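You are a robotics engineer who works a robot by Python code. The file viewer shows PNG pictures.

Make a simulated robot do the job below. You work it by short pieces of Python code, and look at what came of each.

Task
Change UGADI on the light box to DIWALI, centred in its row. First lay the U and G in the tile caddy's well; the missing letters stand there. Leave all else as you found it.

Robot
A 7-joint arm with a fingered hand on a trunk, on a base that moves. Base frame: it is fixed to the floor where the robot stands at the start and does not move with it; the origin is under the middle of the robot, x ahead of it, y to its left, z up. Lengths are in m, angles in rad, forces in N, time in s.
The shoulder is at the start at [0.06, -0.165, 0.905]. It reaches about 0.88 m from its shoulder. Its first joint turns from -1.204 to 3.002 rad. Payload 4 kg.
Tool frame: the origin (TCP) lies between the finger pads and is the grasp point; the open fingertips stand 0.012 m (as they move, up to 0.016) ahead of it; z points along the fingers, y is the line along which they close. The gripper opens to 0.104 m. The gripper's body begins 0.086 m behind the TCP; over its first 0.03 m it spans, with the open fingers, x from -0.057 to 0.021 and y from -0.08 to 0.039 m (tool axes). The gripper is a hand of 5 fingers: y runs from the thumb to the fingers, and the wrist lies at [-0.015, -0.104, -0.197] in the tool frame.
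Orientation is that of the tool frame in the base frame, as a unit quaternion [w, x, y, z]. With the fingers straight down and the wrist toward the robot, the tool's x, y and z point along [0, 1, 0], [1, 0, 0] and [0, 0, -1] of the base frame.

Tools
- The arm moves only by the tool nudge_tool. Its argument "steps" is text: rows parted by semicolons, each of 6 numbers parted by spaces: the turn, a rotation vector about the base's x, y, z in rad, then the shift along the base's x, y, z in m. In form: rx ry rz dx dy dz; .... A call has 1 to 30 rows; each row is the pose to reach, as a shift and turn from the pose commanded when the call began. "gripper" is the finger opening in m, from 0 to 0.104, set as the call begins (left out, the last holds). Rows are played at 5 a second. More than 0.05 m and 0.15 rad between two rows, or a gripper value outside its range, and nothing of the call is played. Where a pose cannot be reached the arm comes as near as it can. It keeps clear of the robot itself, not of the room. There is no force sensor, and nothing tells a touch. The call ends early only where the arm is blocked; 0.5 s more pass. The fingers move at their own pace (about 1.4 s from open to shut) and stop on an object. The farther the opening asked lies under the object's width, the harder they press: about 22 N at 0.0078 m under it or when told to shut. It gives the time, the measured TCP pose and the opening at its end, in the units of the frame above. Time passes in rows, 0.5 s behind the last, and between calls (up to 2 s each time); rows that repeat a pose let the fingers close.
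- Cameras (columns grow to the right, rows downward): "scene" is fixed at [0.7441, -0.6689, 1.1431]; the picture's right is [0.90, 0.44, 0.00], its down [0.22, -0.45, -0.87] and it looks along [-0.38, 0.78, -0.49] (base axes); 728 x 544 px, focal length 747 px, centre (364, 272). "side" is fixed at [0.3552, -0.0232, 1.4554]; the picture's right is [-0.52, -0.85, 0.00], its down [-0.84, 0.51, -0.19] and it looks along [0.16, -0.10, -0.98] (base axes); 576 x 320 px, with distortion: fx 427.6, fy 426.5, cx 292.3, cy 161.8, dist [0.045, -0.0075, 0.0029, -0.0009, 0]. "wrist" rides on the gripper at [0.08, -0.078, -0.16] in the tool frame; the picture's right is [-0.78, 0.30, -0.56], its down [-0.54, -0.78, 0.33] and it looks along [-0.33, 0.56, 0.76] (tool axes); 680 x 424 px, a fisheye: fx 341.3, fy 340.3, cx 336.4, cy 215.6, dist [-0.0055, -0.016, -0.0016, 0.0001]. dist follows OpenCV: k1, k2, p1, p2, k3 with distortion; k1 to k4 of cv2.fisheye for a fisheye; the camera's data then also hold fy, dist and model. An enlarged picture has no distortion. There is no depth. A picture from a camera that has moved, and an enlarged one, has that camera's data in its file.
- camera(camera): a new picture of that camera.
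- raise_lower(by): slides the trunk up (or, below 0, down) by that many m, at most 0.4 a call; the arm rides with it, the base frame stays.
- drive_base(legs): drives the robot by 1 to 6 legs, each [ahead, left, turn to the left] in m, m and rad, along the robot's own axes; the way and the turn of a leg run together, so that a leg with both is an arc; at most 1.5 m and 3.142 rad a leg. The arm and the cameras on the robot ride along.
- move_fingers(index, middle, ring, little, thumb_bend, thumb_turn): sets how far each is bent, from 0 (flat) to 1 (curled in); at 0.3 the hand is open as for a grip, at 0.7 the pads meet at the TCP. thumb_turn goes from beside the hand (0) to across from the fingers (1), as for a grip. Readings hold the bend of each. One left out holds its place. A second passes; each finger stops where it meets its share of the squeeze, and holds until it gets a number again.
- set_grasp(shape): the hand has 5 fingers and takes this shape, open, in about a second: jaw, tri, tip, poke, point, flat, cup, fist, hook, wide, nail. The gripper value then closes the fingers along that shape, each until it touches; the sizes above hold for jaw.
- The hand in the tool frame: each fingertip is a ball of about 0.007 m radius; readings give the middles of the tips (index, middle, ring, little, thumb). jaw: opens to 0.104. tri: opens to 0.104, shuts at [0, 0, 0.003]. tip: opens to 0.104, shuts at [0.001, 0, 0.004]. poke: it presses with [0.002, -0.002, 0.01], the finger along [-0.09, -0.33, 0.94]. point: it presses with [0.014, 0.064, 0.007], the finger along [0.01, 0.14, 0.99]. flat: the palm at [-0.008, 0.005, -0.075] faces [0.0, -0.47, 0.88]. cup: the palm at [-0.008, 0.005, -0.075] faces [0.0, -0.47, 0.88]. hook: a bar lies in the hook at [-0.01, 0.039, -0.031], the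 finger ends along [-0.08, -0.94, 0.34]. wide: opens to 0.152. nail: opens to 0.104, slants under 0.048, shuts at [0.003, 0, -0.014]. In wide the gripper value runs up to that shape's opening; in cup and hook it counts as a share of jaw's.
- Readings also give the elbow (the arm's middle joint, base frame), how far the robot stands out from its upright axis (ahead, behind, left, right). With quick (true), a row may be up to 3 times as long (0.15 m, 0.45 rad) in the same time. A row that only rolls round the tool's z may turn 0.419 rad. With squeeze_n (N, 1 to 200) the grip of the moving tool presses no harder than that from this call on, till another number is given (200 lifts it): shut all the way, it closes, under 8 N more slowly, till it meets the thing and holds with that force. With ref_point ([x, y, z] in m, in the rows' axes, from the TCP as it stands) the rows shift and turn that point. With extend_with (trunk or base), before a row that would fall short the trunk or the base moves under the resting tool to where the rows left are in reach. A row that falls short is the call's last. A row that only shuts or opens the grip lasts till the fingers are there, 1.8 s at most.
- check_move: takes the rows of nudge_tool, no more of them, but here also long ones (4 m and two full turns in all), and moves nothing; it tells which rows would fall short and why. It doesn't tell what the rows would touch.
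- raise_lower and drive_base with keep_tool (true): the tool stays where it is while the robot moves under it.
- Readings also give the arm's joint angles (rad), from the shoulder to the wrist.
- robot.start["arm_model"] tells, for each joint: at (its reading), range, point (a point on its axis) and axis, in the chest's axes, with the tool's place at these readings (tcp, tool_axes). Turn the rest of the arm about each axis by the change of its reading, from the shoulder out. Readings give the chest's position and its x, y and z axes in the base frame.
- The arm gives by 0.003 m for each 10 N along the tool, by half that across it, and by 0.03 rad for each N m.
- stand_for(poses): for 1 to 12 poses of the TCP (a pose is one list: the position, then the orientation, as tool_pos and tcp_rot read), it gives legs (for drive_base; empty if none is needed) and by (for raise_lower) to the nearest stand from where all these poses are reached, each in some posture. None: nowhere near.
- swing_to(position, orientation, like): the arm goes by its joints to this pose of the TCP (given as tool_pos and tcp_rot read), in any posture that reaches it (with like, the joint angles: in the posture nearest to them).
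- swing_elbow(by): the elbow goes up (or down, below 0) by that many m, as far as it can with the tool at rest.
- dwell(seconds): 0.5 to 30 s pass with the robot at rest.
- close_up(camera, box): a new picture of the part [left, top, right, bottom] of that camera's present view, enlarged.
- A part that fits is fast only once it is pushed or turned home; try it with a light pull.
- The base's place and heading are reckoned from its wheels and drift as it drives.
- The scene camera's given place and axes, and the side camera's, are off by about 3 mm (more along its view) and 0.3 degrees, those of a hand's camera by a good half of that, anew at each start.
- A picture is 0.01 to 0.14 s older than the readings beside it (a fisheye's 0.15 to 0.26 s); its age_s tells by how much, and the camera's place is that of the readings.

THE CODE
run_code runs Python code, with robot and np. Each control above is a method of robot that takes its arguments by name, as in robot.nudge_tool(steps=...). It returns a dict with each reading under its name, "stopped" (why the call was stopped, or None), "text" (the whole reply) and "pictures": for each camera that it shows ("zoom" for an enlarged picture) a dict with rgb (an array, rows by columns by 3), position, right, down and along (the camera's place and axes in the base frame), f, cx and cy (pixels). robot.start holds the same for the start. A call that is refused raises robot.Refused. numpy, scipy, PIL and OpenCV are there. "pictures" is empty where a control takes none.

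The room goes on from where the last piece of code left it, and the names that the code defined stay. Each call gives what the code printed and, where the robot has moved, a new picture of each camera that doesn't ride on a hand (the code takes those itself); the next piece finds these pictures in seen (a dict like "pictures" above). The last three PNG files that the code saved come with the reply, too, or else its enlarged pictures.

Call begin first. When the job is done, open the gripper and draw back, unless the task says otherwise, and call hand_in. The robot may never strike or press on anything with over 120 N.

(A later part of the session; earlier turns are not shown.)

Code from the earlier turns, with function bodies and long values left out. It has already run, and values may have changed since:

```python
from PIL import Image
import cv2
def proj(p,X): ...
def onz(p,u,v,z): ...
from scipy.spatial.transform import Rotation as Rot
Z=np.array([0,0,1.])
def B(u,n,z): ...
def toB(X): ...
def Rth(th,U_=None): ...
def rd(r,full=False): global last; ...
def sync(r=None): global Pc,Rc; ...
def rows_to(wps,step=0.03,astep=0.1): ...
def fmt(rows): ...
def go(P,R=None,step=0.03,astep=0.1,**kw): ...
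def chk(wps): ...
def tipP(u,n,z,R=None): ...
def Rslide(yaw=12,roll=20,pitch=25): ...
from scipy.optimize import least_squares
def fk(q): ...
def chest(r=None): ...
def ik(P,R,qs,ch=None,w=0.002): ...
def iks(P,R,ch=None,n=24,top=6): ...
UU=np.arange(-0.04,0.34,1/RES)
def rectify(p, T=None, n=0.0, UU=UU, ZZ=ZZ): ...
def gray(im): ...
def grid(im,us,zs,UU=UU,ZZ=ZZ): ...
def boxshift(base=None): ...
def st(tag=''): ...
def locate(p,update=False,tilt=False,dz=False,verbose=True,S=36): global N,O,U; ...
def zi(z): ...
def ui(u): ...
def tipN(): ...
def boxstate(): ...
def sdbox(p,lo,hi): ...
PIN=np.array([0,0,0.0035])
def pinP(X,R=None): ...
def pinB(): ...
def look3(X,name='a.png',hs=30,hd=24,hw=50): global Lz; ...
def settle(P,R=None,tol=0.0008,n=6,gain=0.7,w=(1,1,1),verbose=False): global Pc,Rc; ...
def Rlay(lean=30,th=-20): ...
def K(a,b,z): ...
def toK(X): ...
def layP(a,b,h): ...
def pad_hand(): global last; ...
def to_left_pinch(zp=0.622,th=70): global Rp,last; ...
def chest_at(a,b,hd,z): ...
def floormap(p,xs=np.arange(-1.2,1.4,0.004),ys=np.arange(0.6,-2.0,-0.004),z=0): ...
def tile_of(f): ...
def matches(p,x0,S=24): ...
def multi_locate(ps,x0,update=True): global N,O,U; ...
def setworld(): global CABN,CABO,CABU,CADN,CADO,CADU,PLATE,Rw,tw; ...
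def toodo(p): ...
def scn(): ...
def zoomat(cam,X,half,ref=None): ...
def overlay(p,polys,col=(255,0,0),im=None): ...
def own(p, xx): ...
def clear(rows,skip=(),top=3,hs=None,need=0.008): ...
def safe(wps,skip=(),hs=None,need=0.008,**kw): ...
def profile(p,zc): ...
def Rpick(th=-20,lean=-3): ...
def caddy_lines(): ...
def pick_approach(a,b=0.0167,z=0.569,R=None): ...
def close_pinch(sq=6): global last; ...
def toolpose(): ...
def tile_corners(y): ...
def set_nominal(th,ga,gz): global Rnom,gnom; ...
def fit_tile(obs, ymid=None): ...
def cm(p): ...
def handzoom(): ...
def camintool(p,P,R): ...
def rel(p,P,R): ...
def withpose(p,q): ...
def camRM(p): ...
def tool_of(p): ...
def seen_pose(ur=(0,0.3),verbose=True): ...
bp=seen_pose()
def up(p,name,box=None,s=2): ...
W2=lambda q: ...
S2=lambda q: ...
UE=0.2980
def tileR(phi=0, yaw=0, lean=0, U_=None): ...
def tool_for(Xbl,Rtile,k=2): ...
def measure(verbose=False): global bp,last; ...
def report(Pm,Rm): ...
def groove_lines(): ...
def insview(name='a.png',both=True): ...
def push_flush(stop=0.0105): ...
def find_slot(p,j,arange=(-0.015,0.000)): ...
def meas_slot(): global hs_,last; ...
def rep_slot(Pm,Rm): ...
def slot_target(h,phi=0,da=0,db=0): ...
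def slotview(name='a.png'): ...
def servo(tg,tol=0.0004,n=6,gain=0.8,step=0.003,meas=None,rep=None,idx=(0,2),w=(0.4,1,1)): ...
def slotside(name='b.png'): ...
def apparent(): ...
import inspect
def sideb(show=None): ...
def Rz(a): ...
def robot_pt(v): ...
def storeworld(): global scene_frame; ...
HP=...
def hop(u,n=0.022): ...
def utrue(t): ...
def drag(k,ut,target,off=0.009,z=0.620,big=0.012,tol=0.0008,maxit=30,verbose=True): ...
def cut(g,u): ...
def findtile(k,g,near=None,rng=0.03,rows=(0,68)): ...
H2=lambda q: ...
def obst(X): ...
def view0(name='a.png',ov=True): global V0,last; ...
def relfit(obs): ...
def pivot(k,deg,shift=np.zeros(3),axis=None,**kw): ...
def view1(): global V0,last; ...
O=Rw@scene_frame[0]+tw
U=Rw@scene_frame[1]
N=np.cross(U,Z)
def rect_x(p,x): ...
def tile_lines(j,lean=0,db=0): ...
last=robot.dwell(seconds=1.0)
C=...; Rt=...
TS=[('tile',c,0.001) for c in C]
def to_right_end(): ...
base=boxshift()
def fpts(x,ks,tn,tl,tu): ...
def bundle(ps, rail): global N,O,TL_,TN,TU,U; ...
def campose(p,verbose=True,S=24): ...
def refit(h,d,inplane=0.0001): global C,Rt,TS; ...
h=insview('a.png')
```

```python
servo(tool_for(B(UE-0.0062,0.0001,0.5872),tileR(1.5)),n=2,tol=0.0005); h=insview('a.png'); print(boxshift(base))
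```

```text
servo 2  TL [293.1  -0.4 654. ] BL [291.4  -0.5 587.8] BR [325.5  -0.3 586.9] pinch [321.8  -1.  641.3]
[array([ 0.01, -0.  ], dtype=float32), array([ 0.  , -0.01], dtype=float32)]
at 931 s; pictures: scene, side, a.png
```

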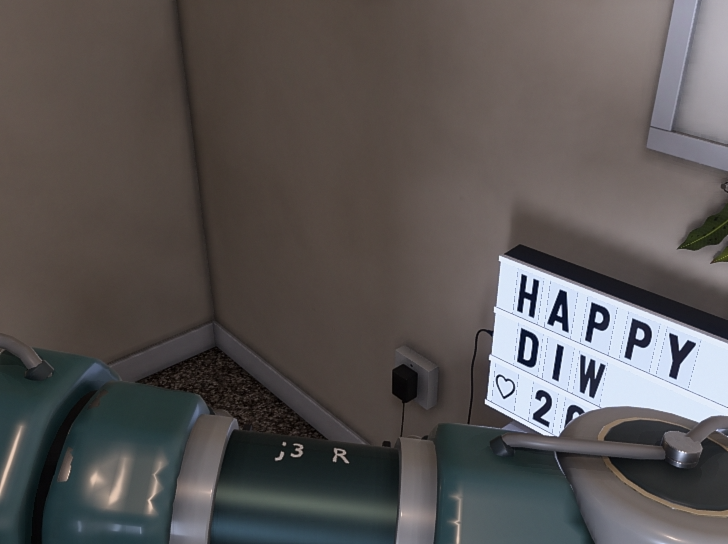

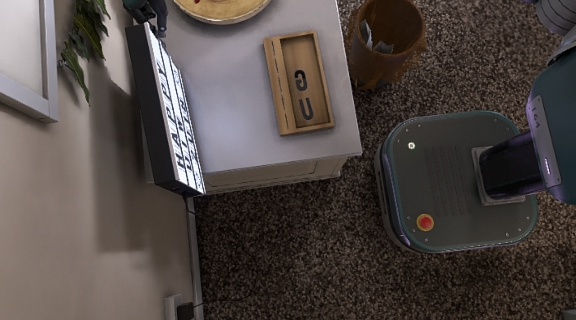

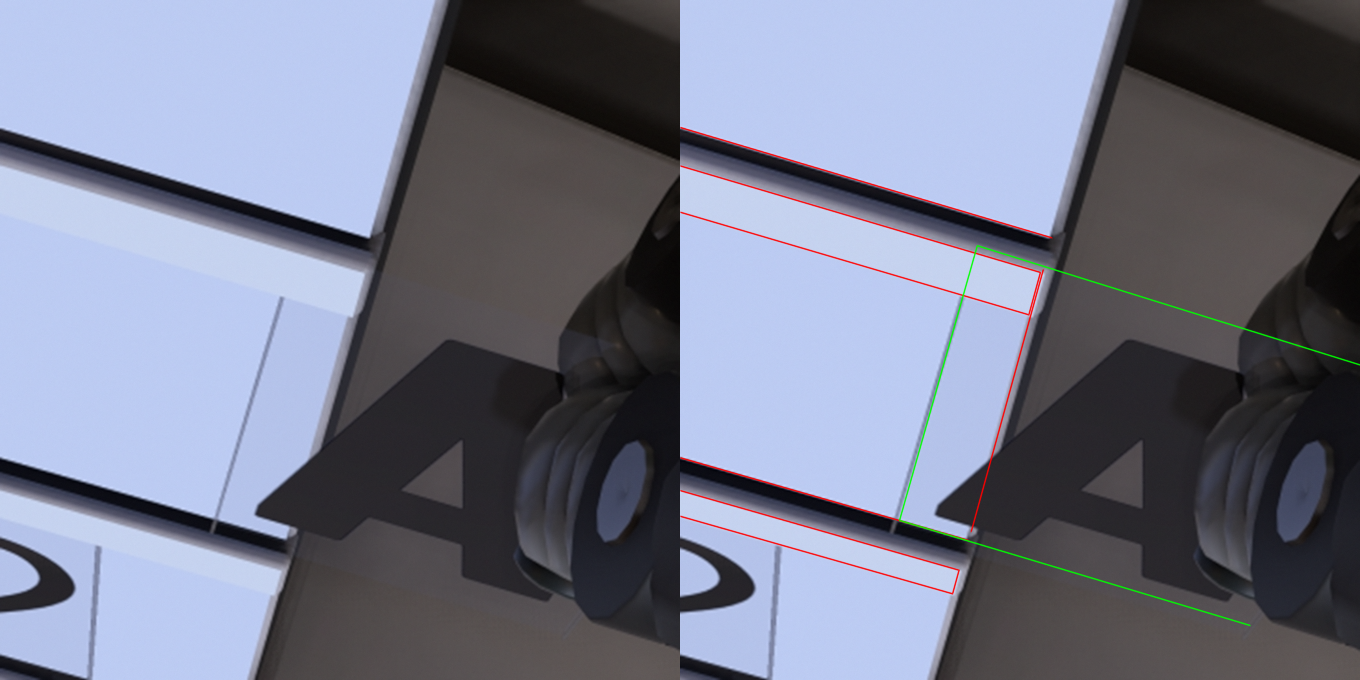

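```python
servo(tool_for(B(UE-0.012,0.0001,0.5871),tileR(0)),n=2,tol=0.0005)
Pm,Rm=servo(tool_for(B(UE-0.0185,0.0002,0.5870),tileR(0)),n=3,tol=0.0005); h=insview('a.png'); print(boxshift(base), toB(Pm+Rm@np.array(last['fingertips'][0])))
```

```text
servo 2  TL [286.2  -0.2 652.9] BL [286.3  -0.2 586.7] BR [320.4  -0.2 586.8] pinch [315.2  -1.  641.1]

servo 2  TL [278.9   0.3 653.2] BL [279.    0.4 587. ] BR [313.1   0.3 587. ] pinch [307.9  -0.5 641.3]
[array([0.01, 0.  ], dtype=float32), array([-0.01, -0.  ], dtype=float32)] [ 0.3066 -0.0062  0.6417]
at 938 s; pictures: scene, side, a.png
```

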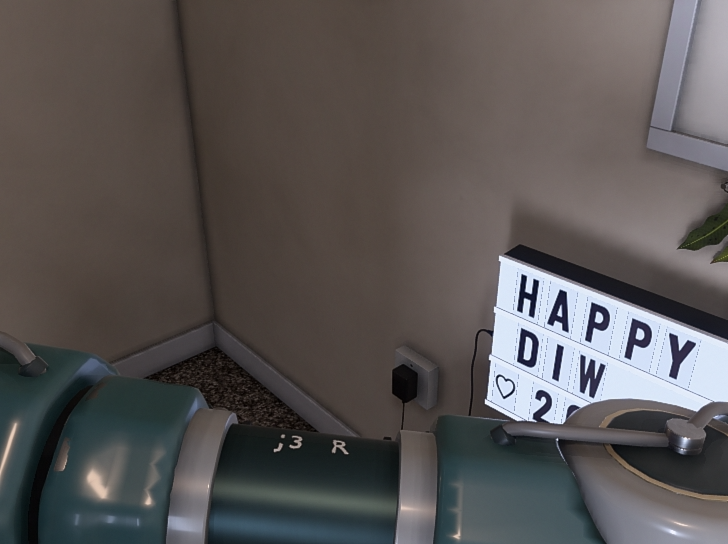

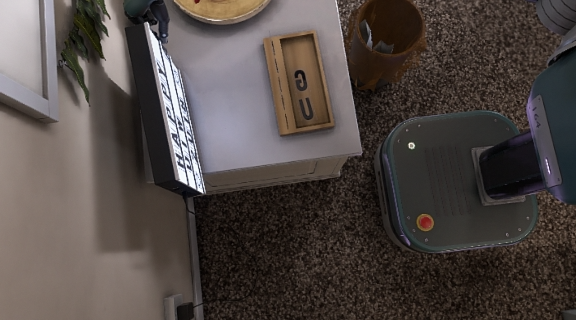

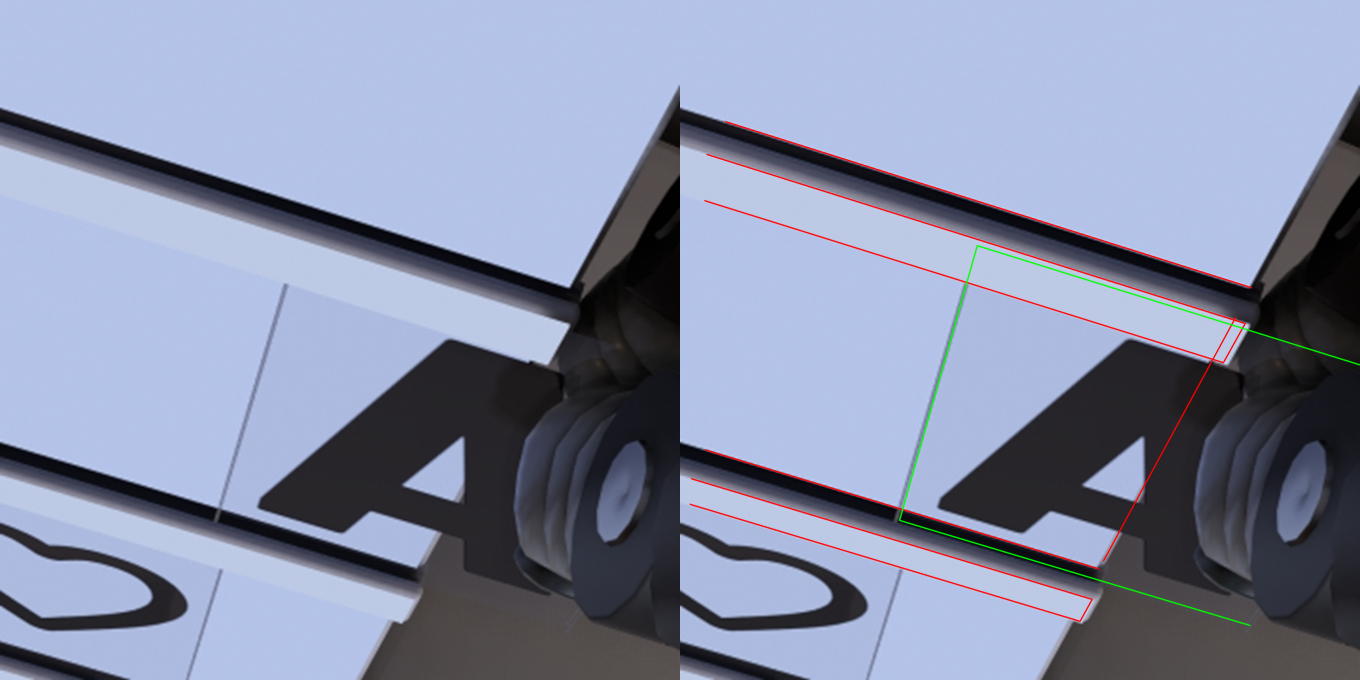

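```python
def release():
    global last
    robot.nudge_tool(steps='0 0 0 0 0 0;0 0 0 0 0 0',gripper=0.012,squeeze_n=6); last=robot.dwell(seconds=2.0); print(last['fingertips'][0],last['fingertips'][4],last['finger_gap'],boxshift(base))
    go(Pc+0.024*U,step=0.004,quiet=True); measure(); return zoomat('wrist',B(UE,0,0.62),45)['rgb']
i0=release(); TS=[]; Image.fromarray(i0).save('b.png')
it=np.array(last['fingertips'][0]); R_=Rth(-24); clear([(B(UE+0.03,0.0003,0.618)-R_@it,R_),(B(UE+0.0105,0.0003,0.618)-R_@it,R_)],top=5,need=-1)
```

```text
[0.002, 0.0132, 0.004] [-0.0006, -0.0144, 0.0028] 0.0112 [array([ 0.01, -0.  ], dtype=float32), array([-0.01,  0.  ], dtype=float32)]
clearance: [(('box', 'itip'), 0.004, 1), (('box', 'iDIP'), 0.007, 1), (('box', 'iPIP'), 0.012, 1), (('box', 'ttip'), 0.018, 1), (('box', 'mPIP'), 0.023, 1)] of 2
at 944 s; pictures: scene, side, b.png
```

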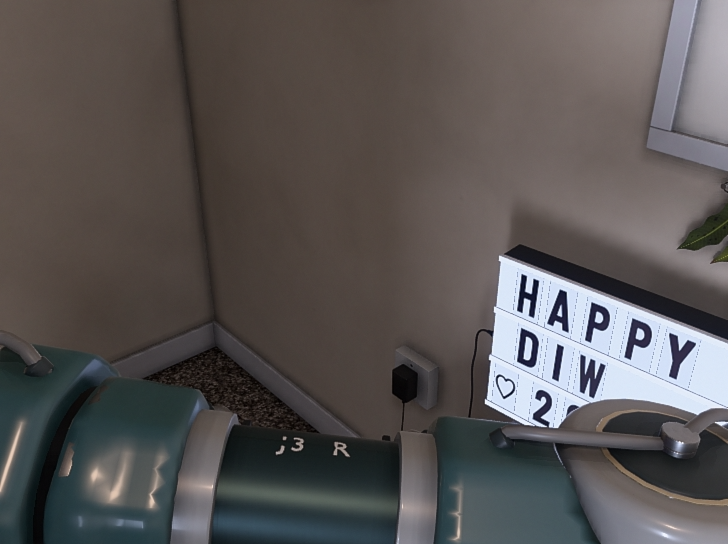

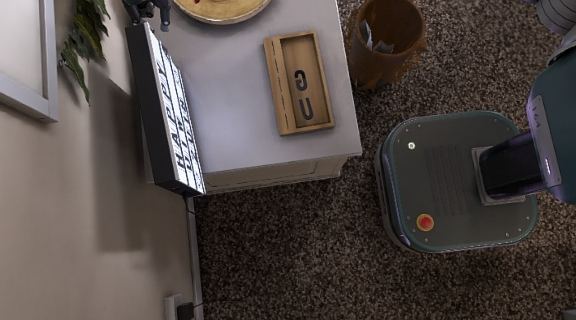

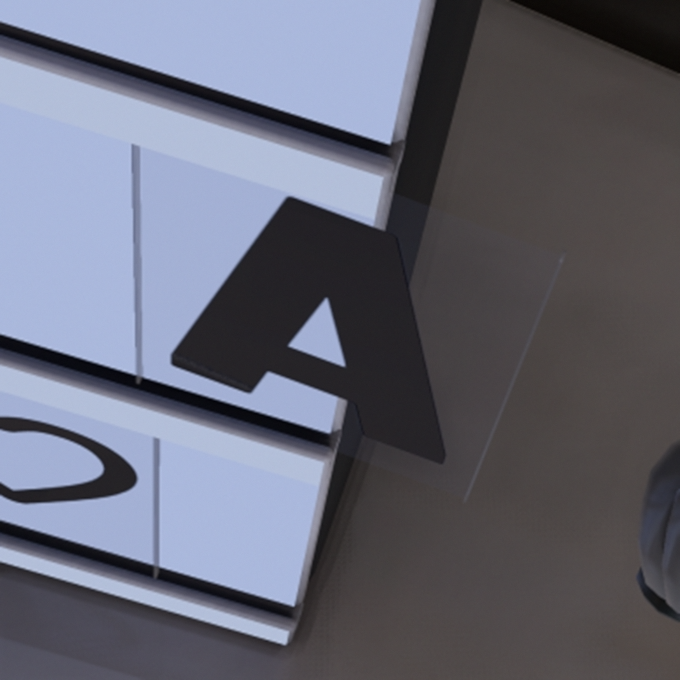

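```python
zz_=withpose(zoomat('wrist',B(UE,0,0.62),45),bp); print(toB(onz(zz_,563,260,0.6525+O[2])),toB(onz(zz_,466,498,0.5863+O[2])))
push_flush(stop=0.0095)
```

```text
[0.3127 0.0015 0.6525] [0.3125 0.0012 0.5863]
tip [0.3072 0.0003 0.6181] [array([ 0.  , -0.01], dtype=float32), array([-0.01,  0.01], dtype=float32)]
at 953 s; pictures: scene, side, a.png
```

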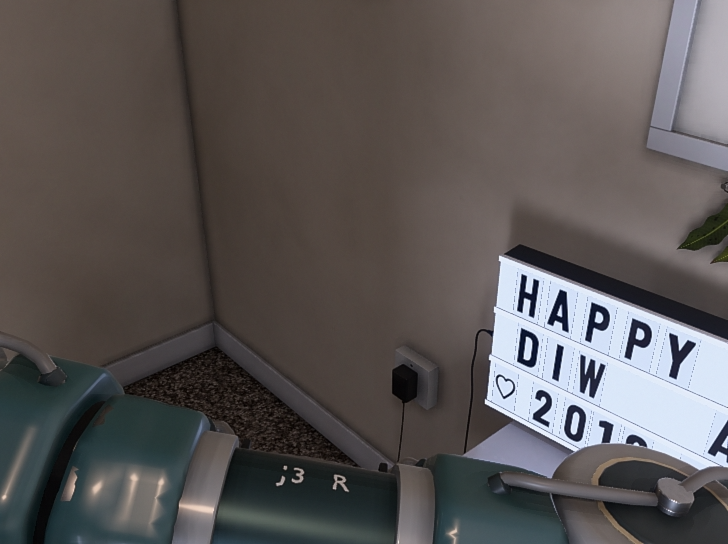

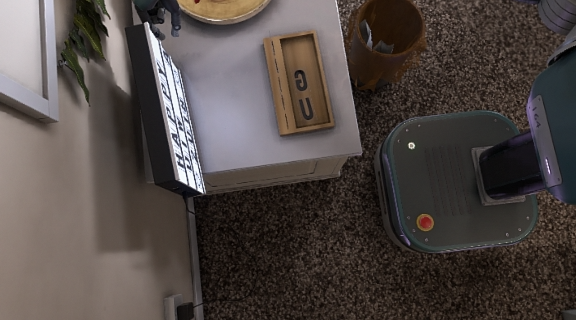

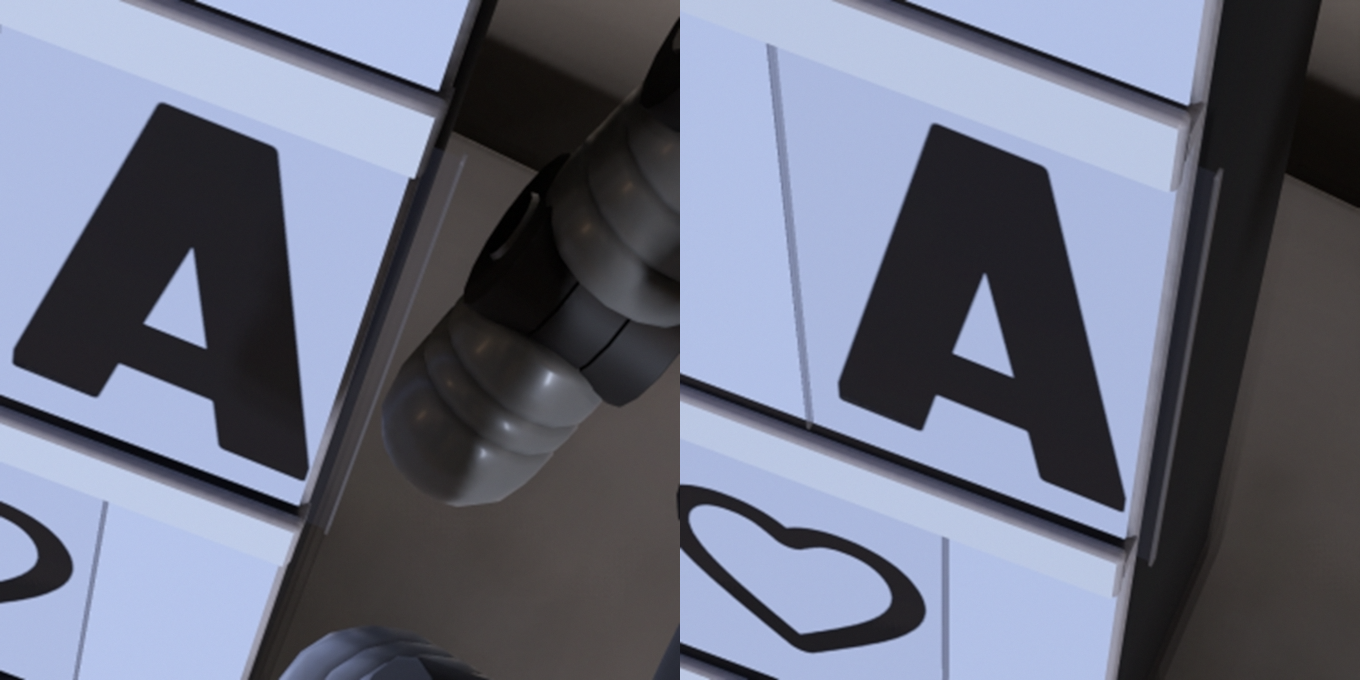

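```python
safe([(Pc+0.012*U+0.06*N+0.02*Z,Rc),(B(0.27,0.14,0.75),Rth(-10))]); rd(last,True)
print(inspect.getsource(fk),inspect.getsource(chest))
Rs=Rslide(-24,22,8)
def armpts(q):
    c,Rch=chest(); return np.array([c+Rch@p for p in fk(q)[2]])
def armclear(q):
    A=armpts(q); out={}
    for nm,(a,b,r) in dict(upper=(A[1],A[3],0.07),fore=(A[3],A[5],0.055),elbow=(A[3],A[3],0.075)).items():
        for s_ in np.linspace(0,1,12):
            for o,d in obst(a+(b-a)*s_).items(): out[(o,nm)]=min(out.get((o,nm),9),d-r)
    return [(k,round(float(v),3)) for k,v in sorted(out.items(),key=lambda x:x[1])[:3]]
for u in (0.165,0.29):
    for m,q,el in iks(tipP(u,0.005,0.62),Rs,top=0)[:6]: print(u,round(m,2),np.round(q,2),np.round(el,2),armclear(q))
    try: clear([(tipP(u,0.005,0.62),Rs)],hs=HP,top=5,need=-1)
    except Exception as e: print(e)
```

```text
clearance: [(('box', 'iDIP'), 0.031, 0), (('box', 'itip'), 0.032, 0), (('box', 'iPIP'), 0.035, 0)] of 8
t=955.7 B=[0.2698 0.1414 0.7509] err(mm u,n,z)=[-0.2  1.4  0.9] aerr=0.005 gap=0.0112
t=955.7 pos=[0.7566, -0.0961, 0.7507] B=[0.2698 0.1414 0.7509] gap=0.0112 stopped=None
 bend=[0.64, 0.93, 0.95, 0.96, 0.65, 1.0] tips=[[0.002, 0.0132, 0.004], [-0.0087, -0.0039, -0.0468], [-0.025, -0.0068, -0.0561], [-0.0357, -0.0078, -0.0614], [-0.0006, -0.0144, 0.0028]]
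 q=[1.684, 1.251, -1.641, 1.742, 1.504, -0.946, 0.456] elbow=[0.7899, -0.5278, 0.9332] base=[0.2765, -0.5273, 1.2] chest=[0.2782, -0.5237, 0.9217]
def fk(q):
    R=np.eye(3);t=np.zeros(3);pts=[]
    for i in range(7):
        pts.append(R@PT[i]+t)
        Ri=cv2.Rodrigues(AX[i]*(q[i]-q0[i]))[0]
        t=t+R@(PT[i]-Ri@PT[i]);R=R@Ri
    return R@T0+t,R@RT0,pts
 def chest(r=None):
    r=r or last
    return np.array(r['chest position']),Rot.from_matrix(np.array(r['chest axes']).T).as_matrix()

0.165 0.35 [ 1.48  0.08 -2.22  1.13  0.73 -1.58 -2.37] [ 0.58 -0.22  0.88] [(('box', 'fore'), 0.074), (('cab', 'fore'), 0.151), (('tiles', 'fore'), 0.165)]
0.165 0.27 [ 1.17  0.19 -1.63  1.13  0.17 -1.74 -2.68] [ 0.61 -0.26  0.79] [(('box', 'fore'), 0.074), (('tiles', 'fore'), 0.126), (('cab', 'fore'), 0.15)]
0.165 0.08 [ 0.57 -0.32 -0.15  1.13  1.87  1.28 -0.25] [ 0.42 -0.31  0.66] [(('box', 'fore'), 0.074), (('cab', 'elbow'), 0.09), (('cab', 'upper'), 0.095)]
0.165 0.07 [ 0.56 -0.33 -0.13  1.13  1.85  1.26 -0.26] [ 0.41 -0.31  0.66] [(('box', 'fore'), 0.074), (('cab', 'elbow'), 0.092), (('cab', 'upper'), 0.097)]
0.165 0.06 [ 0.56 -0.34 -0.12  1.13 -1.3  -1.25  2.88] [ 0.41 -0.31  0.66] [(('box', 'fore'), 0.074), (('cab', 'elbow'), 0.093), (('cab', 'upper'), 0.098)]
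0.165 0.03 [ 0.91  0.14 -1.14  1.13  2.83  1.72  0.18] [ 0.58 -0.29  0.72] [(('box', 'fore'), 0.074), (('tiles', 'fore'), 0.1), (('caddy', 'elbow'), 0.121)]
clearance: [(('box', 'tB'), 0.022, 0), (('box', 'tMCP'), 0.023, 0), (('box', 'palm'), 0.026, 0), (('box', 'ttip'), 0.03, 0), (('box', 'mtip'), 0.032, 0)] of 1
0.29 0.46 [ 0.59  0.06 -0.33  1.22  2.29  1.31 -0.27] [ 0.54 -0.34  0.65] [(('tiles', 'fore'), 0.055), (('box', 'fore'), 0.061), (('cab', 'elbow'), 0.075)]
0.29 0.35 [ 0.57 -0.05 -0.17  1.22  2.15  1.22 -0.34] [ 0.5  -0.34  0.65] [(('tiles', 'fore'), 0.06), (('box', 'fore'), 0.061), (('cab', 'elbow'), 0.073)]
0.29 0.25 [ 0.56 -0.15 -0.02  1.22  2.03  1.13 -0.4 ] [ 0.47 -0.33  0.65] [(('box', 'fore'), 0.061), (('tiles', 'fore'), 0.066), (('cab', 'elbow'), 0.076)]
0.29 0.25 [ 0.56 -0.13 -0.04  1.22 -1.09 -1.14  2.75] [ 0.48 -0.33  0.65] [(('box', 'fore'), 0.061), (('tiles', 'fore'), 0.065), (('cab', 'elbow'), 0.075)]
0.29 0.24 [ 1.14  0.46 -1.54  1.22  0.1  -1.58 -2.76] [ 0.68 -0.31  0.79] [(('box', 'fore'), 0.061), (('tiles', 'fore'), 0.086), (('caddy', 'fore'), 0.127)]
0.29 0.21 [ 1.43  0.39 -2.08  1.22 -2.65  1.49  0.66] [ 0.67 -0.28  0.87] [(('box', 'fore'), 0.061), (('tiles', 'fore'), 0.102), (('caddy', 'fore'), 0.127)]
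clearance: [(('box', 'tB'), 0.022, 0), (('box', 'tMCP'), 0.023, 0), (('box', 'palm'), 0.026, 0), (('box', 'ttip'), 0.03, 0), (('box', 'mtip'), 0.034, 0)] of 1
at 956 s; pictures: scene, side
```

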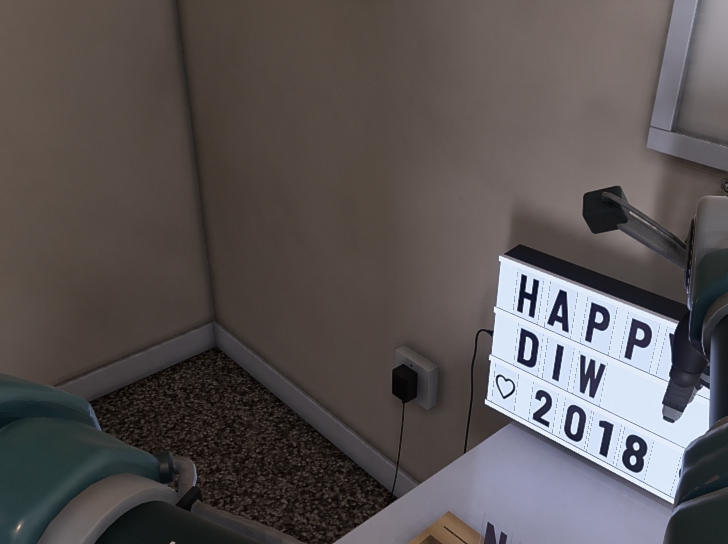

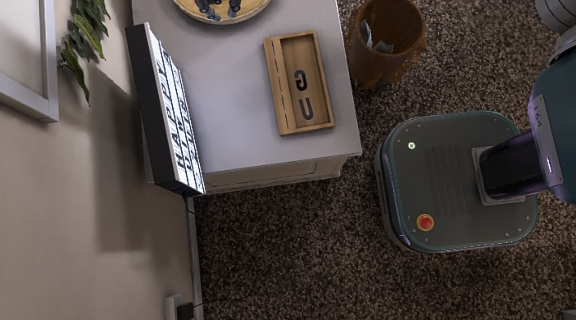

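```python
pad_hand(); sync()
wps=[(tipP(0.27,0.15,0.76),Rs)]
clear(rows_to(wps),hs=HP,need=0.03); chk(wps+[(tipP(0.29,0.06,0.66),Rs),(tipP(0.29,0.005,0.62),Rs),(tipP(0.165,0.005,0.62),Rs)])
q=np.array(last['joint angles'])
for P_,R_ in rows_to(wps+[(tipP(0.29,0.06,0.66),Rs),(tipP(0.29,0.005,0.62),Rs),(tipP(0.165,0.005,0.62),Rs)],0.06,0.25):
    q,e,el=ik(P_,R_,q); print(np.round(q,2),round(e,3),np.round(el,2))
```

```text
t=971.3 pos=[0.7568, -0.0963, 0.7504] B=[0.2701 0.1416 0.7506] gap=0.0479 stopped=None
 bend=[0.29, 0.0, 0.0, 0.0, 0.98, 0.04] tips=[[0.0131, 0.0634, 0.0004], [-0.0097, 0.1056, -0.0202], [-0.032, 0.0986, -0.0253], [-0.0543, 0.0764, -0.0371], [0.0402, 0.0434, -0.0538]]
 q=[1.682, 1.253, -1.641, 1.74, 1.506, -0.944, 0.452] elbow=[0.7899, -0.5278, 0.9332] base=[0.2765, -0.5273, 1.2] chest=[0.2782, -0.5237, 0.9217]
clearance: [(('box', 'mtip'), 0.046, 0), (('box', 'rtip'), 0.054, 0), (('box', 'ltip'), 0.083, 0)] of 24
every row is in reach
fingertips at the last pose, as now bent (base frame): [[0.688, 0.063, 0.618], [0.7, 0.021, 0.59], [0.683, 0.021, 0.573], [0.651, 0.023, 0.563], [0.655, 0.033, 0.663]]
[ 1.65  1.32 -1.64  1.84  1.33 -0.83  0.78] 0.0 [ 0.79 -0.55  0.93]
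[ 1.6   1.36 -1.63  1.95  1.08 -0.78  1.19] 0.0 [ 0.79 -0.56  0.92]
[ 1.53  1.38 -1.61  2.05  0.78 -0.8   1.63] 0.0 [ 0.79 -0.57  0.92]
[ 1.46  1.37 -1.59  2.13  0.51 -0.92  2.05] 0.0 [ 0.79 -0.57  0.91]
[ 1.4   1.32 -1.57  2.19  0.33 -1.1   2.38] 0.0 [ 0.79 -0.55  0.9 ]
[ 1.34  1.23 -1.56  2.22  0.22 -1.32  2.65] 0.0 [ 0.79 -0.52  0.89]
[ 1.29  1.12 -1.53  2.22  0.16 -1.55  2.88] 0.0 [ 0.79 -0.49  0.88]
[ 1.14  0.99 -1.36  2.18  0.09 -1.77  3.  ] 0.0 [ 0.77 -0.46  0.84]
[ 0.91  0.81 -1.08  2.12 -0.07 -1.96  3.  ] 0.0 [ 0.74 -0.43  0.78]
[ 0.62  0.47 -0.67  2.03 -0.48 -2.01  2.77] 0.0 [ 0.65 -0.4   0.68]
[ 0.6   0.45 -0.68  1.89 -0.48 -1.89  2.85] 0.0 [ 0.65 -0.4   0.67]
[ 0.61  0.42 -0.69  1.74 -0.49 -1.77  2.91] 0.0 [ 0.64 -0.4   0.67]
[ 0.63  0.38 -0.7   1.56 -0.5  -1.66  2.98] 0.0 [ 0.63 -0.38  0.67]
[ 0.65  0.31 -0.67  1.4  -0.54 -1.56  3.  ] 0.0 [ 0.61 -0.37  0.67]
[ 0.67  0.2  -0.58  1.22 -0.64 -1.43  3.  ] 0.0 [ 0.58 -0.34  0.67]
[ 0.66  0.11 -0.58  1.21 -0.72 -1.47  3.  ] 0.0 [ 0.56 -0.33  0.66]
[ 0.65  0.01 -0.56  1.18 -0.81 -1.49  3.  ] 0.0 [ 0.52 -0.32  0.66]
[ 0.64 -0.1  -0.52  1.13 -0.92 -1.49  3.  ] 0.0 [ 0.49 -0.31  0.66]
at 971 s; pictures: scene, side
```

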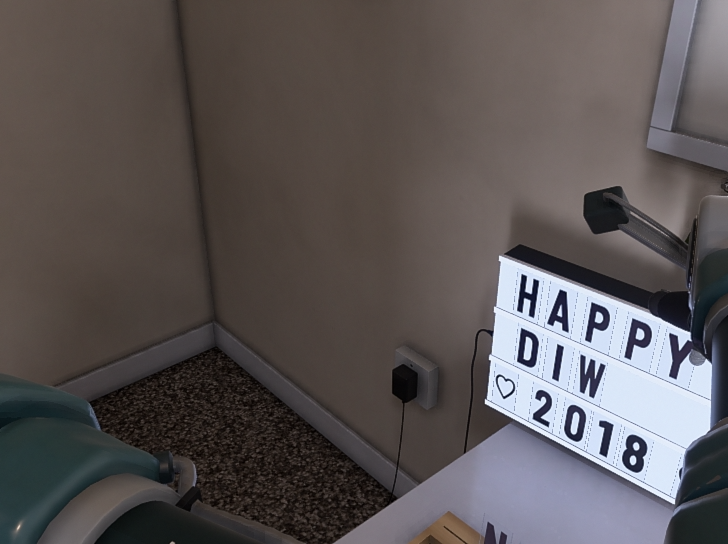

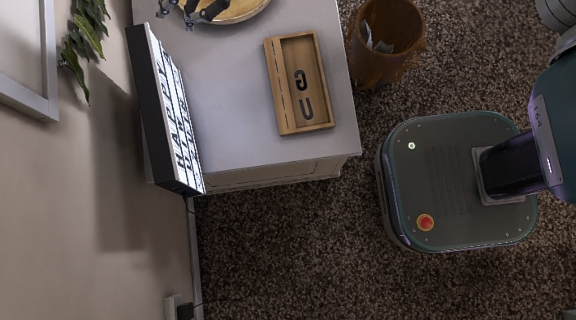

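```python
wps=[(Pc+0.02*N+0.01*Z,Rc),(tipP(0.28,0.12,0.73),Rs)]
txt=robot.check_move(steps=fmt(rows_to(wps,0.2,0.5)))['text']; assert txt.startswith('every'),txt
safe(wps,hs=HP,need=0.03,astep=0.08); q=np.array(last['joint angles']); print(q,last['elbow'],armclear(q))
safe([(tipP(0.285,0.06,0.655),Rs)],hs=HP,need=0.02,step=0.02); q=np.array(last['joint angles']); print(q,last['elbow'],armclear(q))
```

```text
clearance: [(('box', 'mtip'), 0.063, 0), (('box', 'rtip'), 0.07, 0), (('tiles', 'ltip'), 0.096, 24)] of 25
t=978.3 B=[0.2202 0.0954 0.7351] err(mm u,n,z)=[ 0.  -0.5 -0.1] aerr=0.008 gap=0.0483
[ 0.761  0.576 -0.88   1.901 -0.29  -1.976  3.007] [0.6876, -0.3956, 0.7127] [(('cab', 'elbow'), 0.134), (('cab', 'upper'), 0.139), (('plate', 'elbow'), 0.141)]
clearance: [(('plate', 'mtip'), 0.058, 3), (('plate', 'rtip'), 0.069, 2), (('box', 'tB'), 0.077, 3)] of 4
t=979.7 B=[0.2255 0.0372 0.661 ] err(mm u,n,z)=[0.3 1.3 0.8] aerr=0.007 gap=0.0483
[ 0.595  0.332 -0.642  1.567 -0.564 -1.646  2.929] [0.6143, -0.3835, 0.656] [(('tiles', 'fore'), 0.08), (('cab', 'elbow'), 0.084), (('cab', 'upper'), 0.089)]
at 980 s; pictures: scene, side
```

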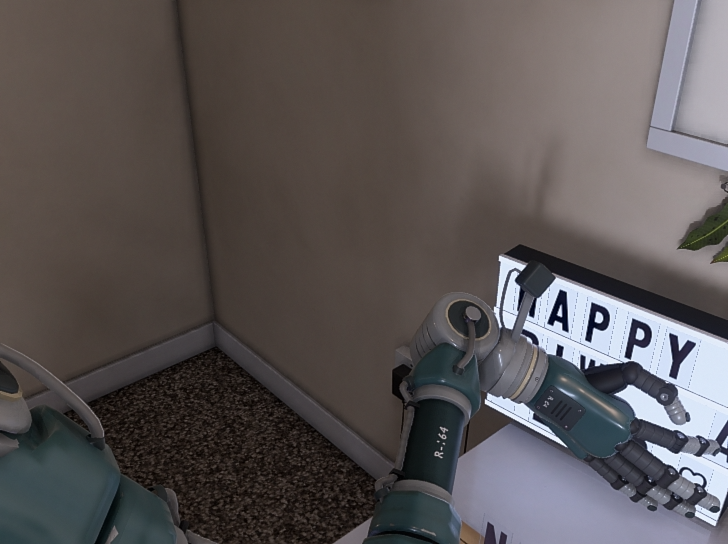

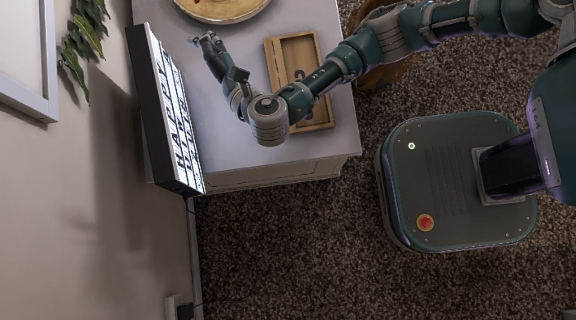

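```python
safe([(tipP(0.288,0.03,0.62),Rs)],hs=HP,step=0.015); sync(); go(tipP(0.288,0.02,0.62),Rs,quiet=True); print(tipN(),armclear(np.array(last['joint angles'])))
locate(scn(),update=True); x,im=boxstate(); gg=gray(im)
def edge_u(gg,near,rng=0.012):
    pr=gg[zi(0.649):zi(0.634)].mean(0); j0,j1=ui(near-rng),min(ui(near+rng),ui(0.2735))
    d=cv2.GaussianBlur(pr[None],(0,0),1.5)[0]-cv2.GaussianBlur(pr[None],(0,0),6)[0]; 
    ok=np.where(d[j0:j1]<-2.5)[0]
    if len(ok)==0: return None
    j=j0+ok[0]; j=j+np.argmin(d[j:j+6]); return round(float(UU[j]),4)
print(edge_u(gg,0.267))
Image.fromarray(grid(im[zi(0.675):zi(0.57)],np.arange(-0.03,0.34,0.01),[])).save('a.png')
```

```text
clearance: [(('cab', 'ltip'), 0.044, 1), (('box', 'tB'), 0.047, 1), (('box', 'tMCP'), 0.048, 1)] of 2
t=980.8 B=[0.2275 0.0061 0.6245] err(mm u,n,z)=[-0.7  0.2 -0.7] aerr=0.006 gap=0.0483
[0.2881 0.0186 0.6214] [(('tiles', 'fore'), 0.052), (('box', 'fore'), 0.075), (('cab', 'elbow'), 0.076)]
locate n=38 rms=0.47 du=0.55 dn=0.53 yaw=-0.199 tilt=0.00 dz=-0.00 | dn left 0.02 right 1.05
0.267
at 981 s; pictures: scene, side, a.png
```

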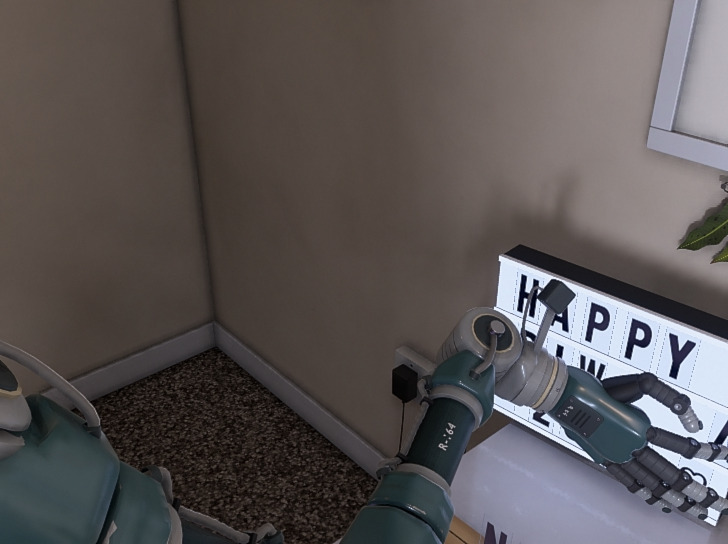

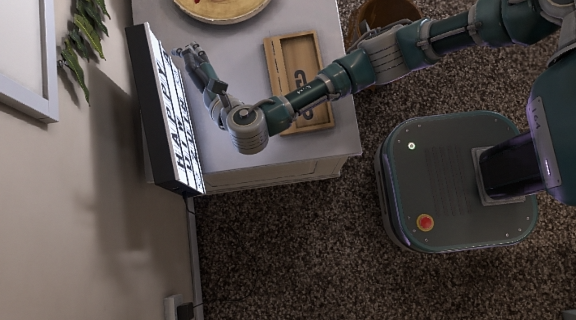

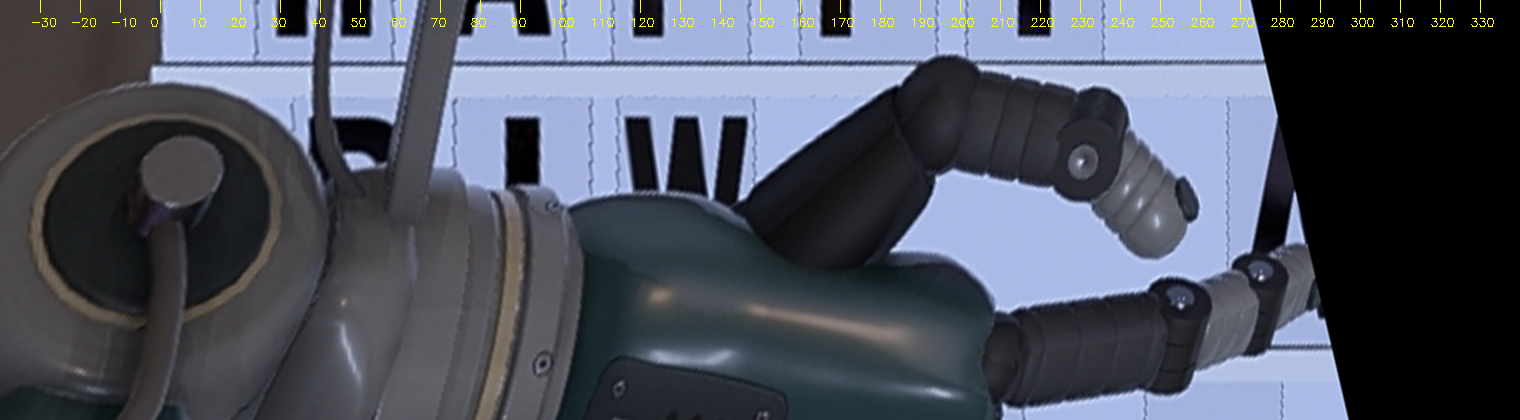

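```python
def edge_u(gg,near,rng=0.012):
    pr=gg[zi(0.6505):zi(0.644)].mean(0); j0,j1=ui(near-rng),min(ui(near+rng),ui(0.2725))
    d=cv2.GaussianBlur(pr[None],(0,0),1.5)[0]-cv2.GaussianBlur(pr[None],(0,0),6)[0]
    ok=np.where(d[j0:j1]<-3)[0]
    if len(ok)==0: return None
    j=j0+ok[0]; j=j+np.argmin(d[j:j+6]); return round(float(UU[j]),4)
_findtile=findtile
def findtile(k,g,near=None,rng=0.03,rows=(0,68)):
    if k!='E': return _findtile(k,g,near,rng,rows)
    e=edge_u(g,near-0.017,0.008); return (near,0,0.0) if e is None else (round(e+0.017,4),0.0,1.0)
print(findtile('E',gg,0.284))
uA=drag('E',0.284,0.258,off=0.005,big=0.008)
```

```text
(0.284, 0.0, 1.0)
  touch [0.2881 0.0048 0.621 ] dn 0.89 (0.284, 0.0, 1.0)
  tip [0.2803 0.0024 0.6211] tile (0.2793, 0.0, 1.0) ratio 0.59 dn -0.85 tilt 0.18
  tip [0.273  0.0048 0.6186] tile (0.2735, 0.0, 1.0) ratio 0.72 dn -0.52 tilt 0.07
  tip [0.2646 0.005  0.6198] tile (0.2663, 0.0, 1.0) ratio 0.90 dn -0.55 tilt 0.08
  tip [0.2602 0.0047 0.6186] tile (0.264, 0.0, 1.0) ratio 0.46 dn -0.54 tilt 0.12
  tip [0.2536 0.0034 0.6203] tile (0.259, 0.0, 1.0) ratio 1.00 dn -0.76 tilt 0.02
  tip [0.2541 0.0032 0.6212] tile (0.2583, 0.0, 1.0) ratio 0.70 dn -1.21 tilt 0.10
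locate n=35 rms=0.40 du=0.21 dn=-0.59 yaw=0.377 tilt=0.00 dz=-0.00 | dn left 0.39 right -1.57
E at (0.257, 0.0, 1.0) 0.257
at 993 s; pictures: scene, side, 2291_zoom.png, 2293_zoom.png, 2294_zoom.png
```

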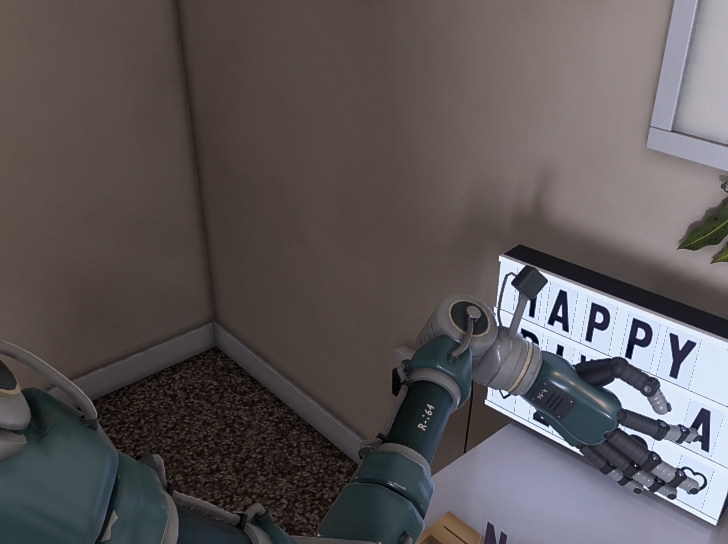

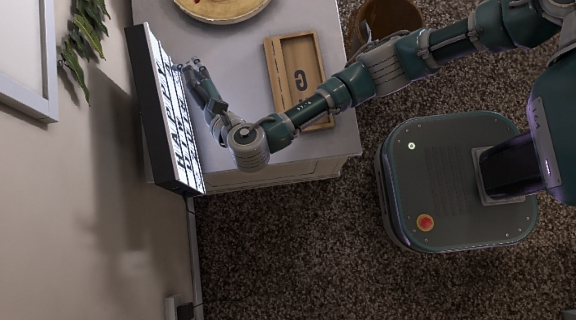

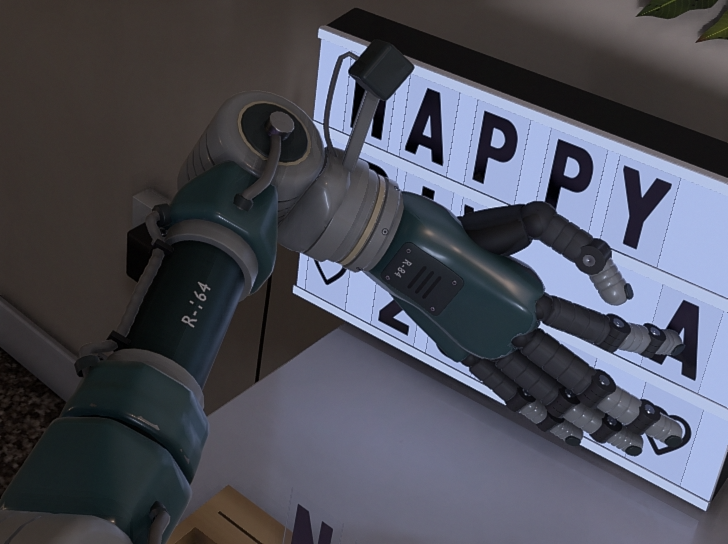

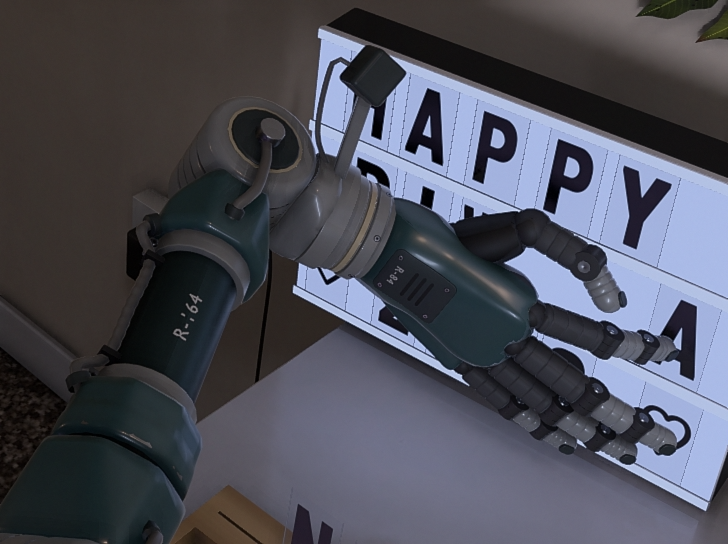

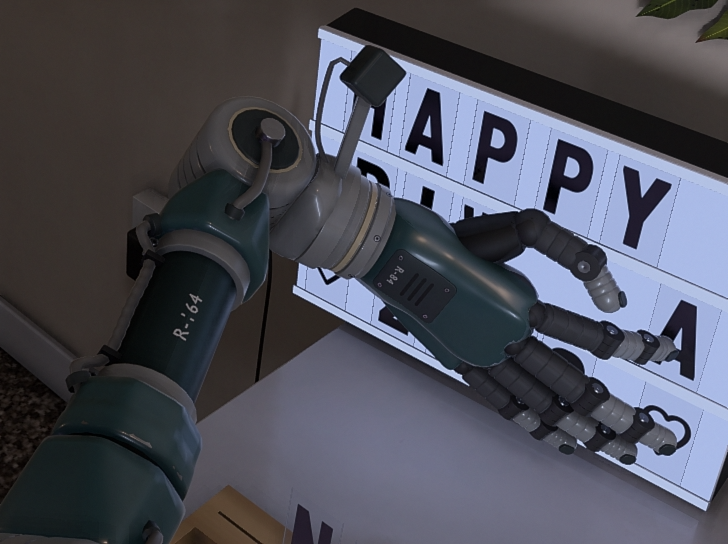

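```python
uA=drag('A',0.257,0.1708)
q=np.array(last['joint angles']); print(q,armclear(q))
hop(0.19,0.05); locate(scn(),update=True)
Image.fromarray(grid(rectify(scn())[0][zi(0.735):zi(0.51)],np.arange(-0.03,0.34,0.01),[])).save('a.png')
```

```text
touch [0.2662 0.0052 0.6196] dn 0.49 (0.2573, 0.0008, 1.0)
  tip [0.2543 0.0059 0.6174] tile (0.256, 0.0008, 1.0) ratio 0.11 dn 0.46 tilt 0.29
  tip [0.242  0.0054 0.6189] tile (0.2487, 0.001, 1.0) ratio 0.61 dn 0.09 tilt 0.14
  tip [0.2288 0.0054 0.6204] tile (0.237, 0.0013, 1.0) ratio 0.99 dn 0.01 tilt -0.17
  tip [0.2184 0.0035 0.6173] tile (0.2267, 0.001, 1.0) ratio 0.85 dn -0.61 tilt -0.19
  tip [0.206  0.0041 0.6186] tile (0.216, 0.0018, 1.0) ratio 0.92 dn -0.45 tilt -0.29
  touch [0.2232 0.0049 0.6198] dn 0.03 (0.214, 0.0008, 1.0)
  tip [0.2114 0.0039 0.6193] tile (0.2127, 0.0005, 1.0) ratio 0.10 dn 0.05 tilt 0.11
  tip [0.1991 0.0046 0.6194] tile (0.2015, 0.0008, 1.0) ratio 0.94 dn -0.11 tilt -0.08
  tip [0.1871 0.0046 0.62  ] tile (0.189, 0.0015, 1.0) ratio 1.07 dn -0.01 tilt 0.03
  tip [0.1749 0.0042 0.6201] tile (0.178, 0.001, 1.0) ratio 0.90 dn -0.18 tilt 0.37
  tip [0.1696 0.0043 0.6192] tile (0.1732, 0.001, 1.0) ratio 0.96 dn -0.41 tilt -0.12
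  tip [0.1675 0.0032 0.6206] tile (0.171, 0.0013, 1.0) ratio 1.21 dn -0.68 tilt 0.18
locate n=52 rms=0.36 du=-0.02 dn=-0.30 yaw=0.107 tilt=-0.00 dz=-0.00 | dn left -0.02 right -0.58
A at (0.17, 0.0, 1.0) 0.17
[ 0.635 -0.066 -0.56   1.183 -0.874 -1.532  2.998] [(('cab', 'elbow'), 0.077), (('box', 'fore'), 0.08), (('cab', 'upper'), 0.082)]
clearance: [(('cab', 'ltip'), 0.044, 0), (('cab', 'rtip'), 0.054, 0), (('box', 'tB'), 0.069, 0)] of 1
[0.1906 0.0487 0.6195] [0.541, 0.037, -0.592, 1.382, -0.838, -1.587, 2.964]
locate n=52 rms=0.37 du=0.01 dn=-0.01 yaw=-0.031 tilt=-0.00 dz=-0.00 | dn left -0.09 right 0.07
at 1017 s; pictures: scene, side, a.png
```

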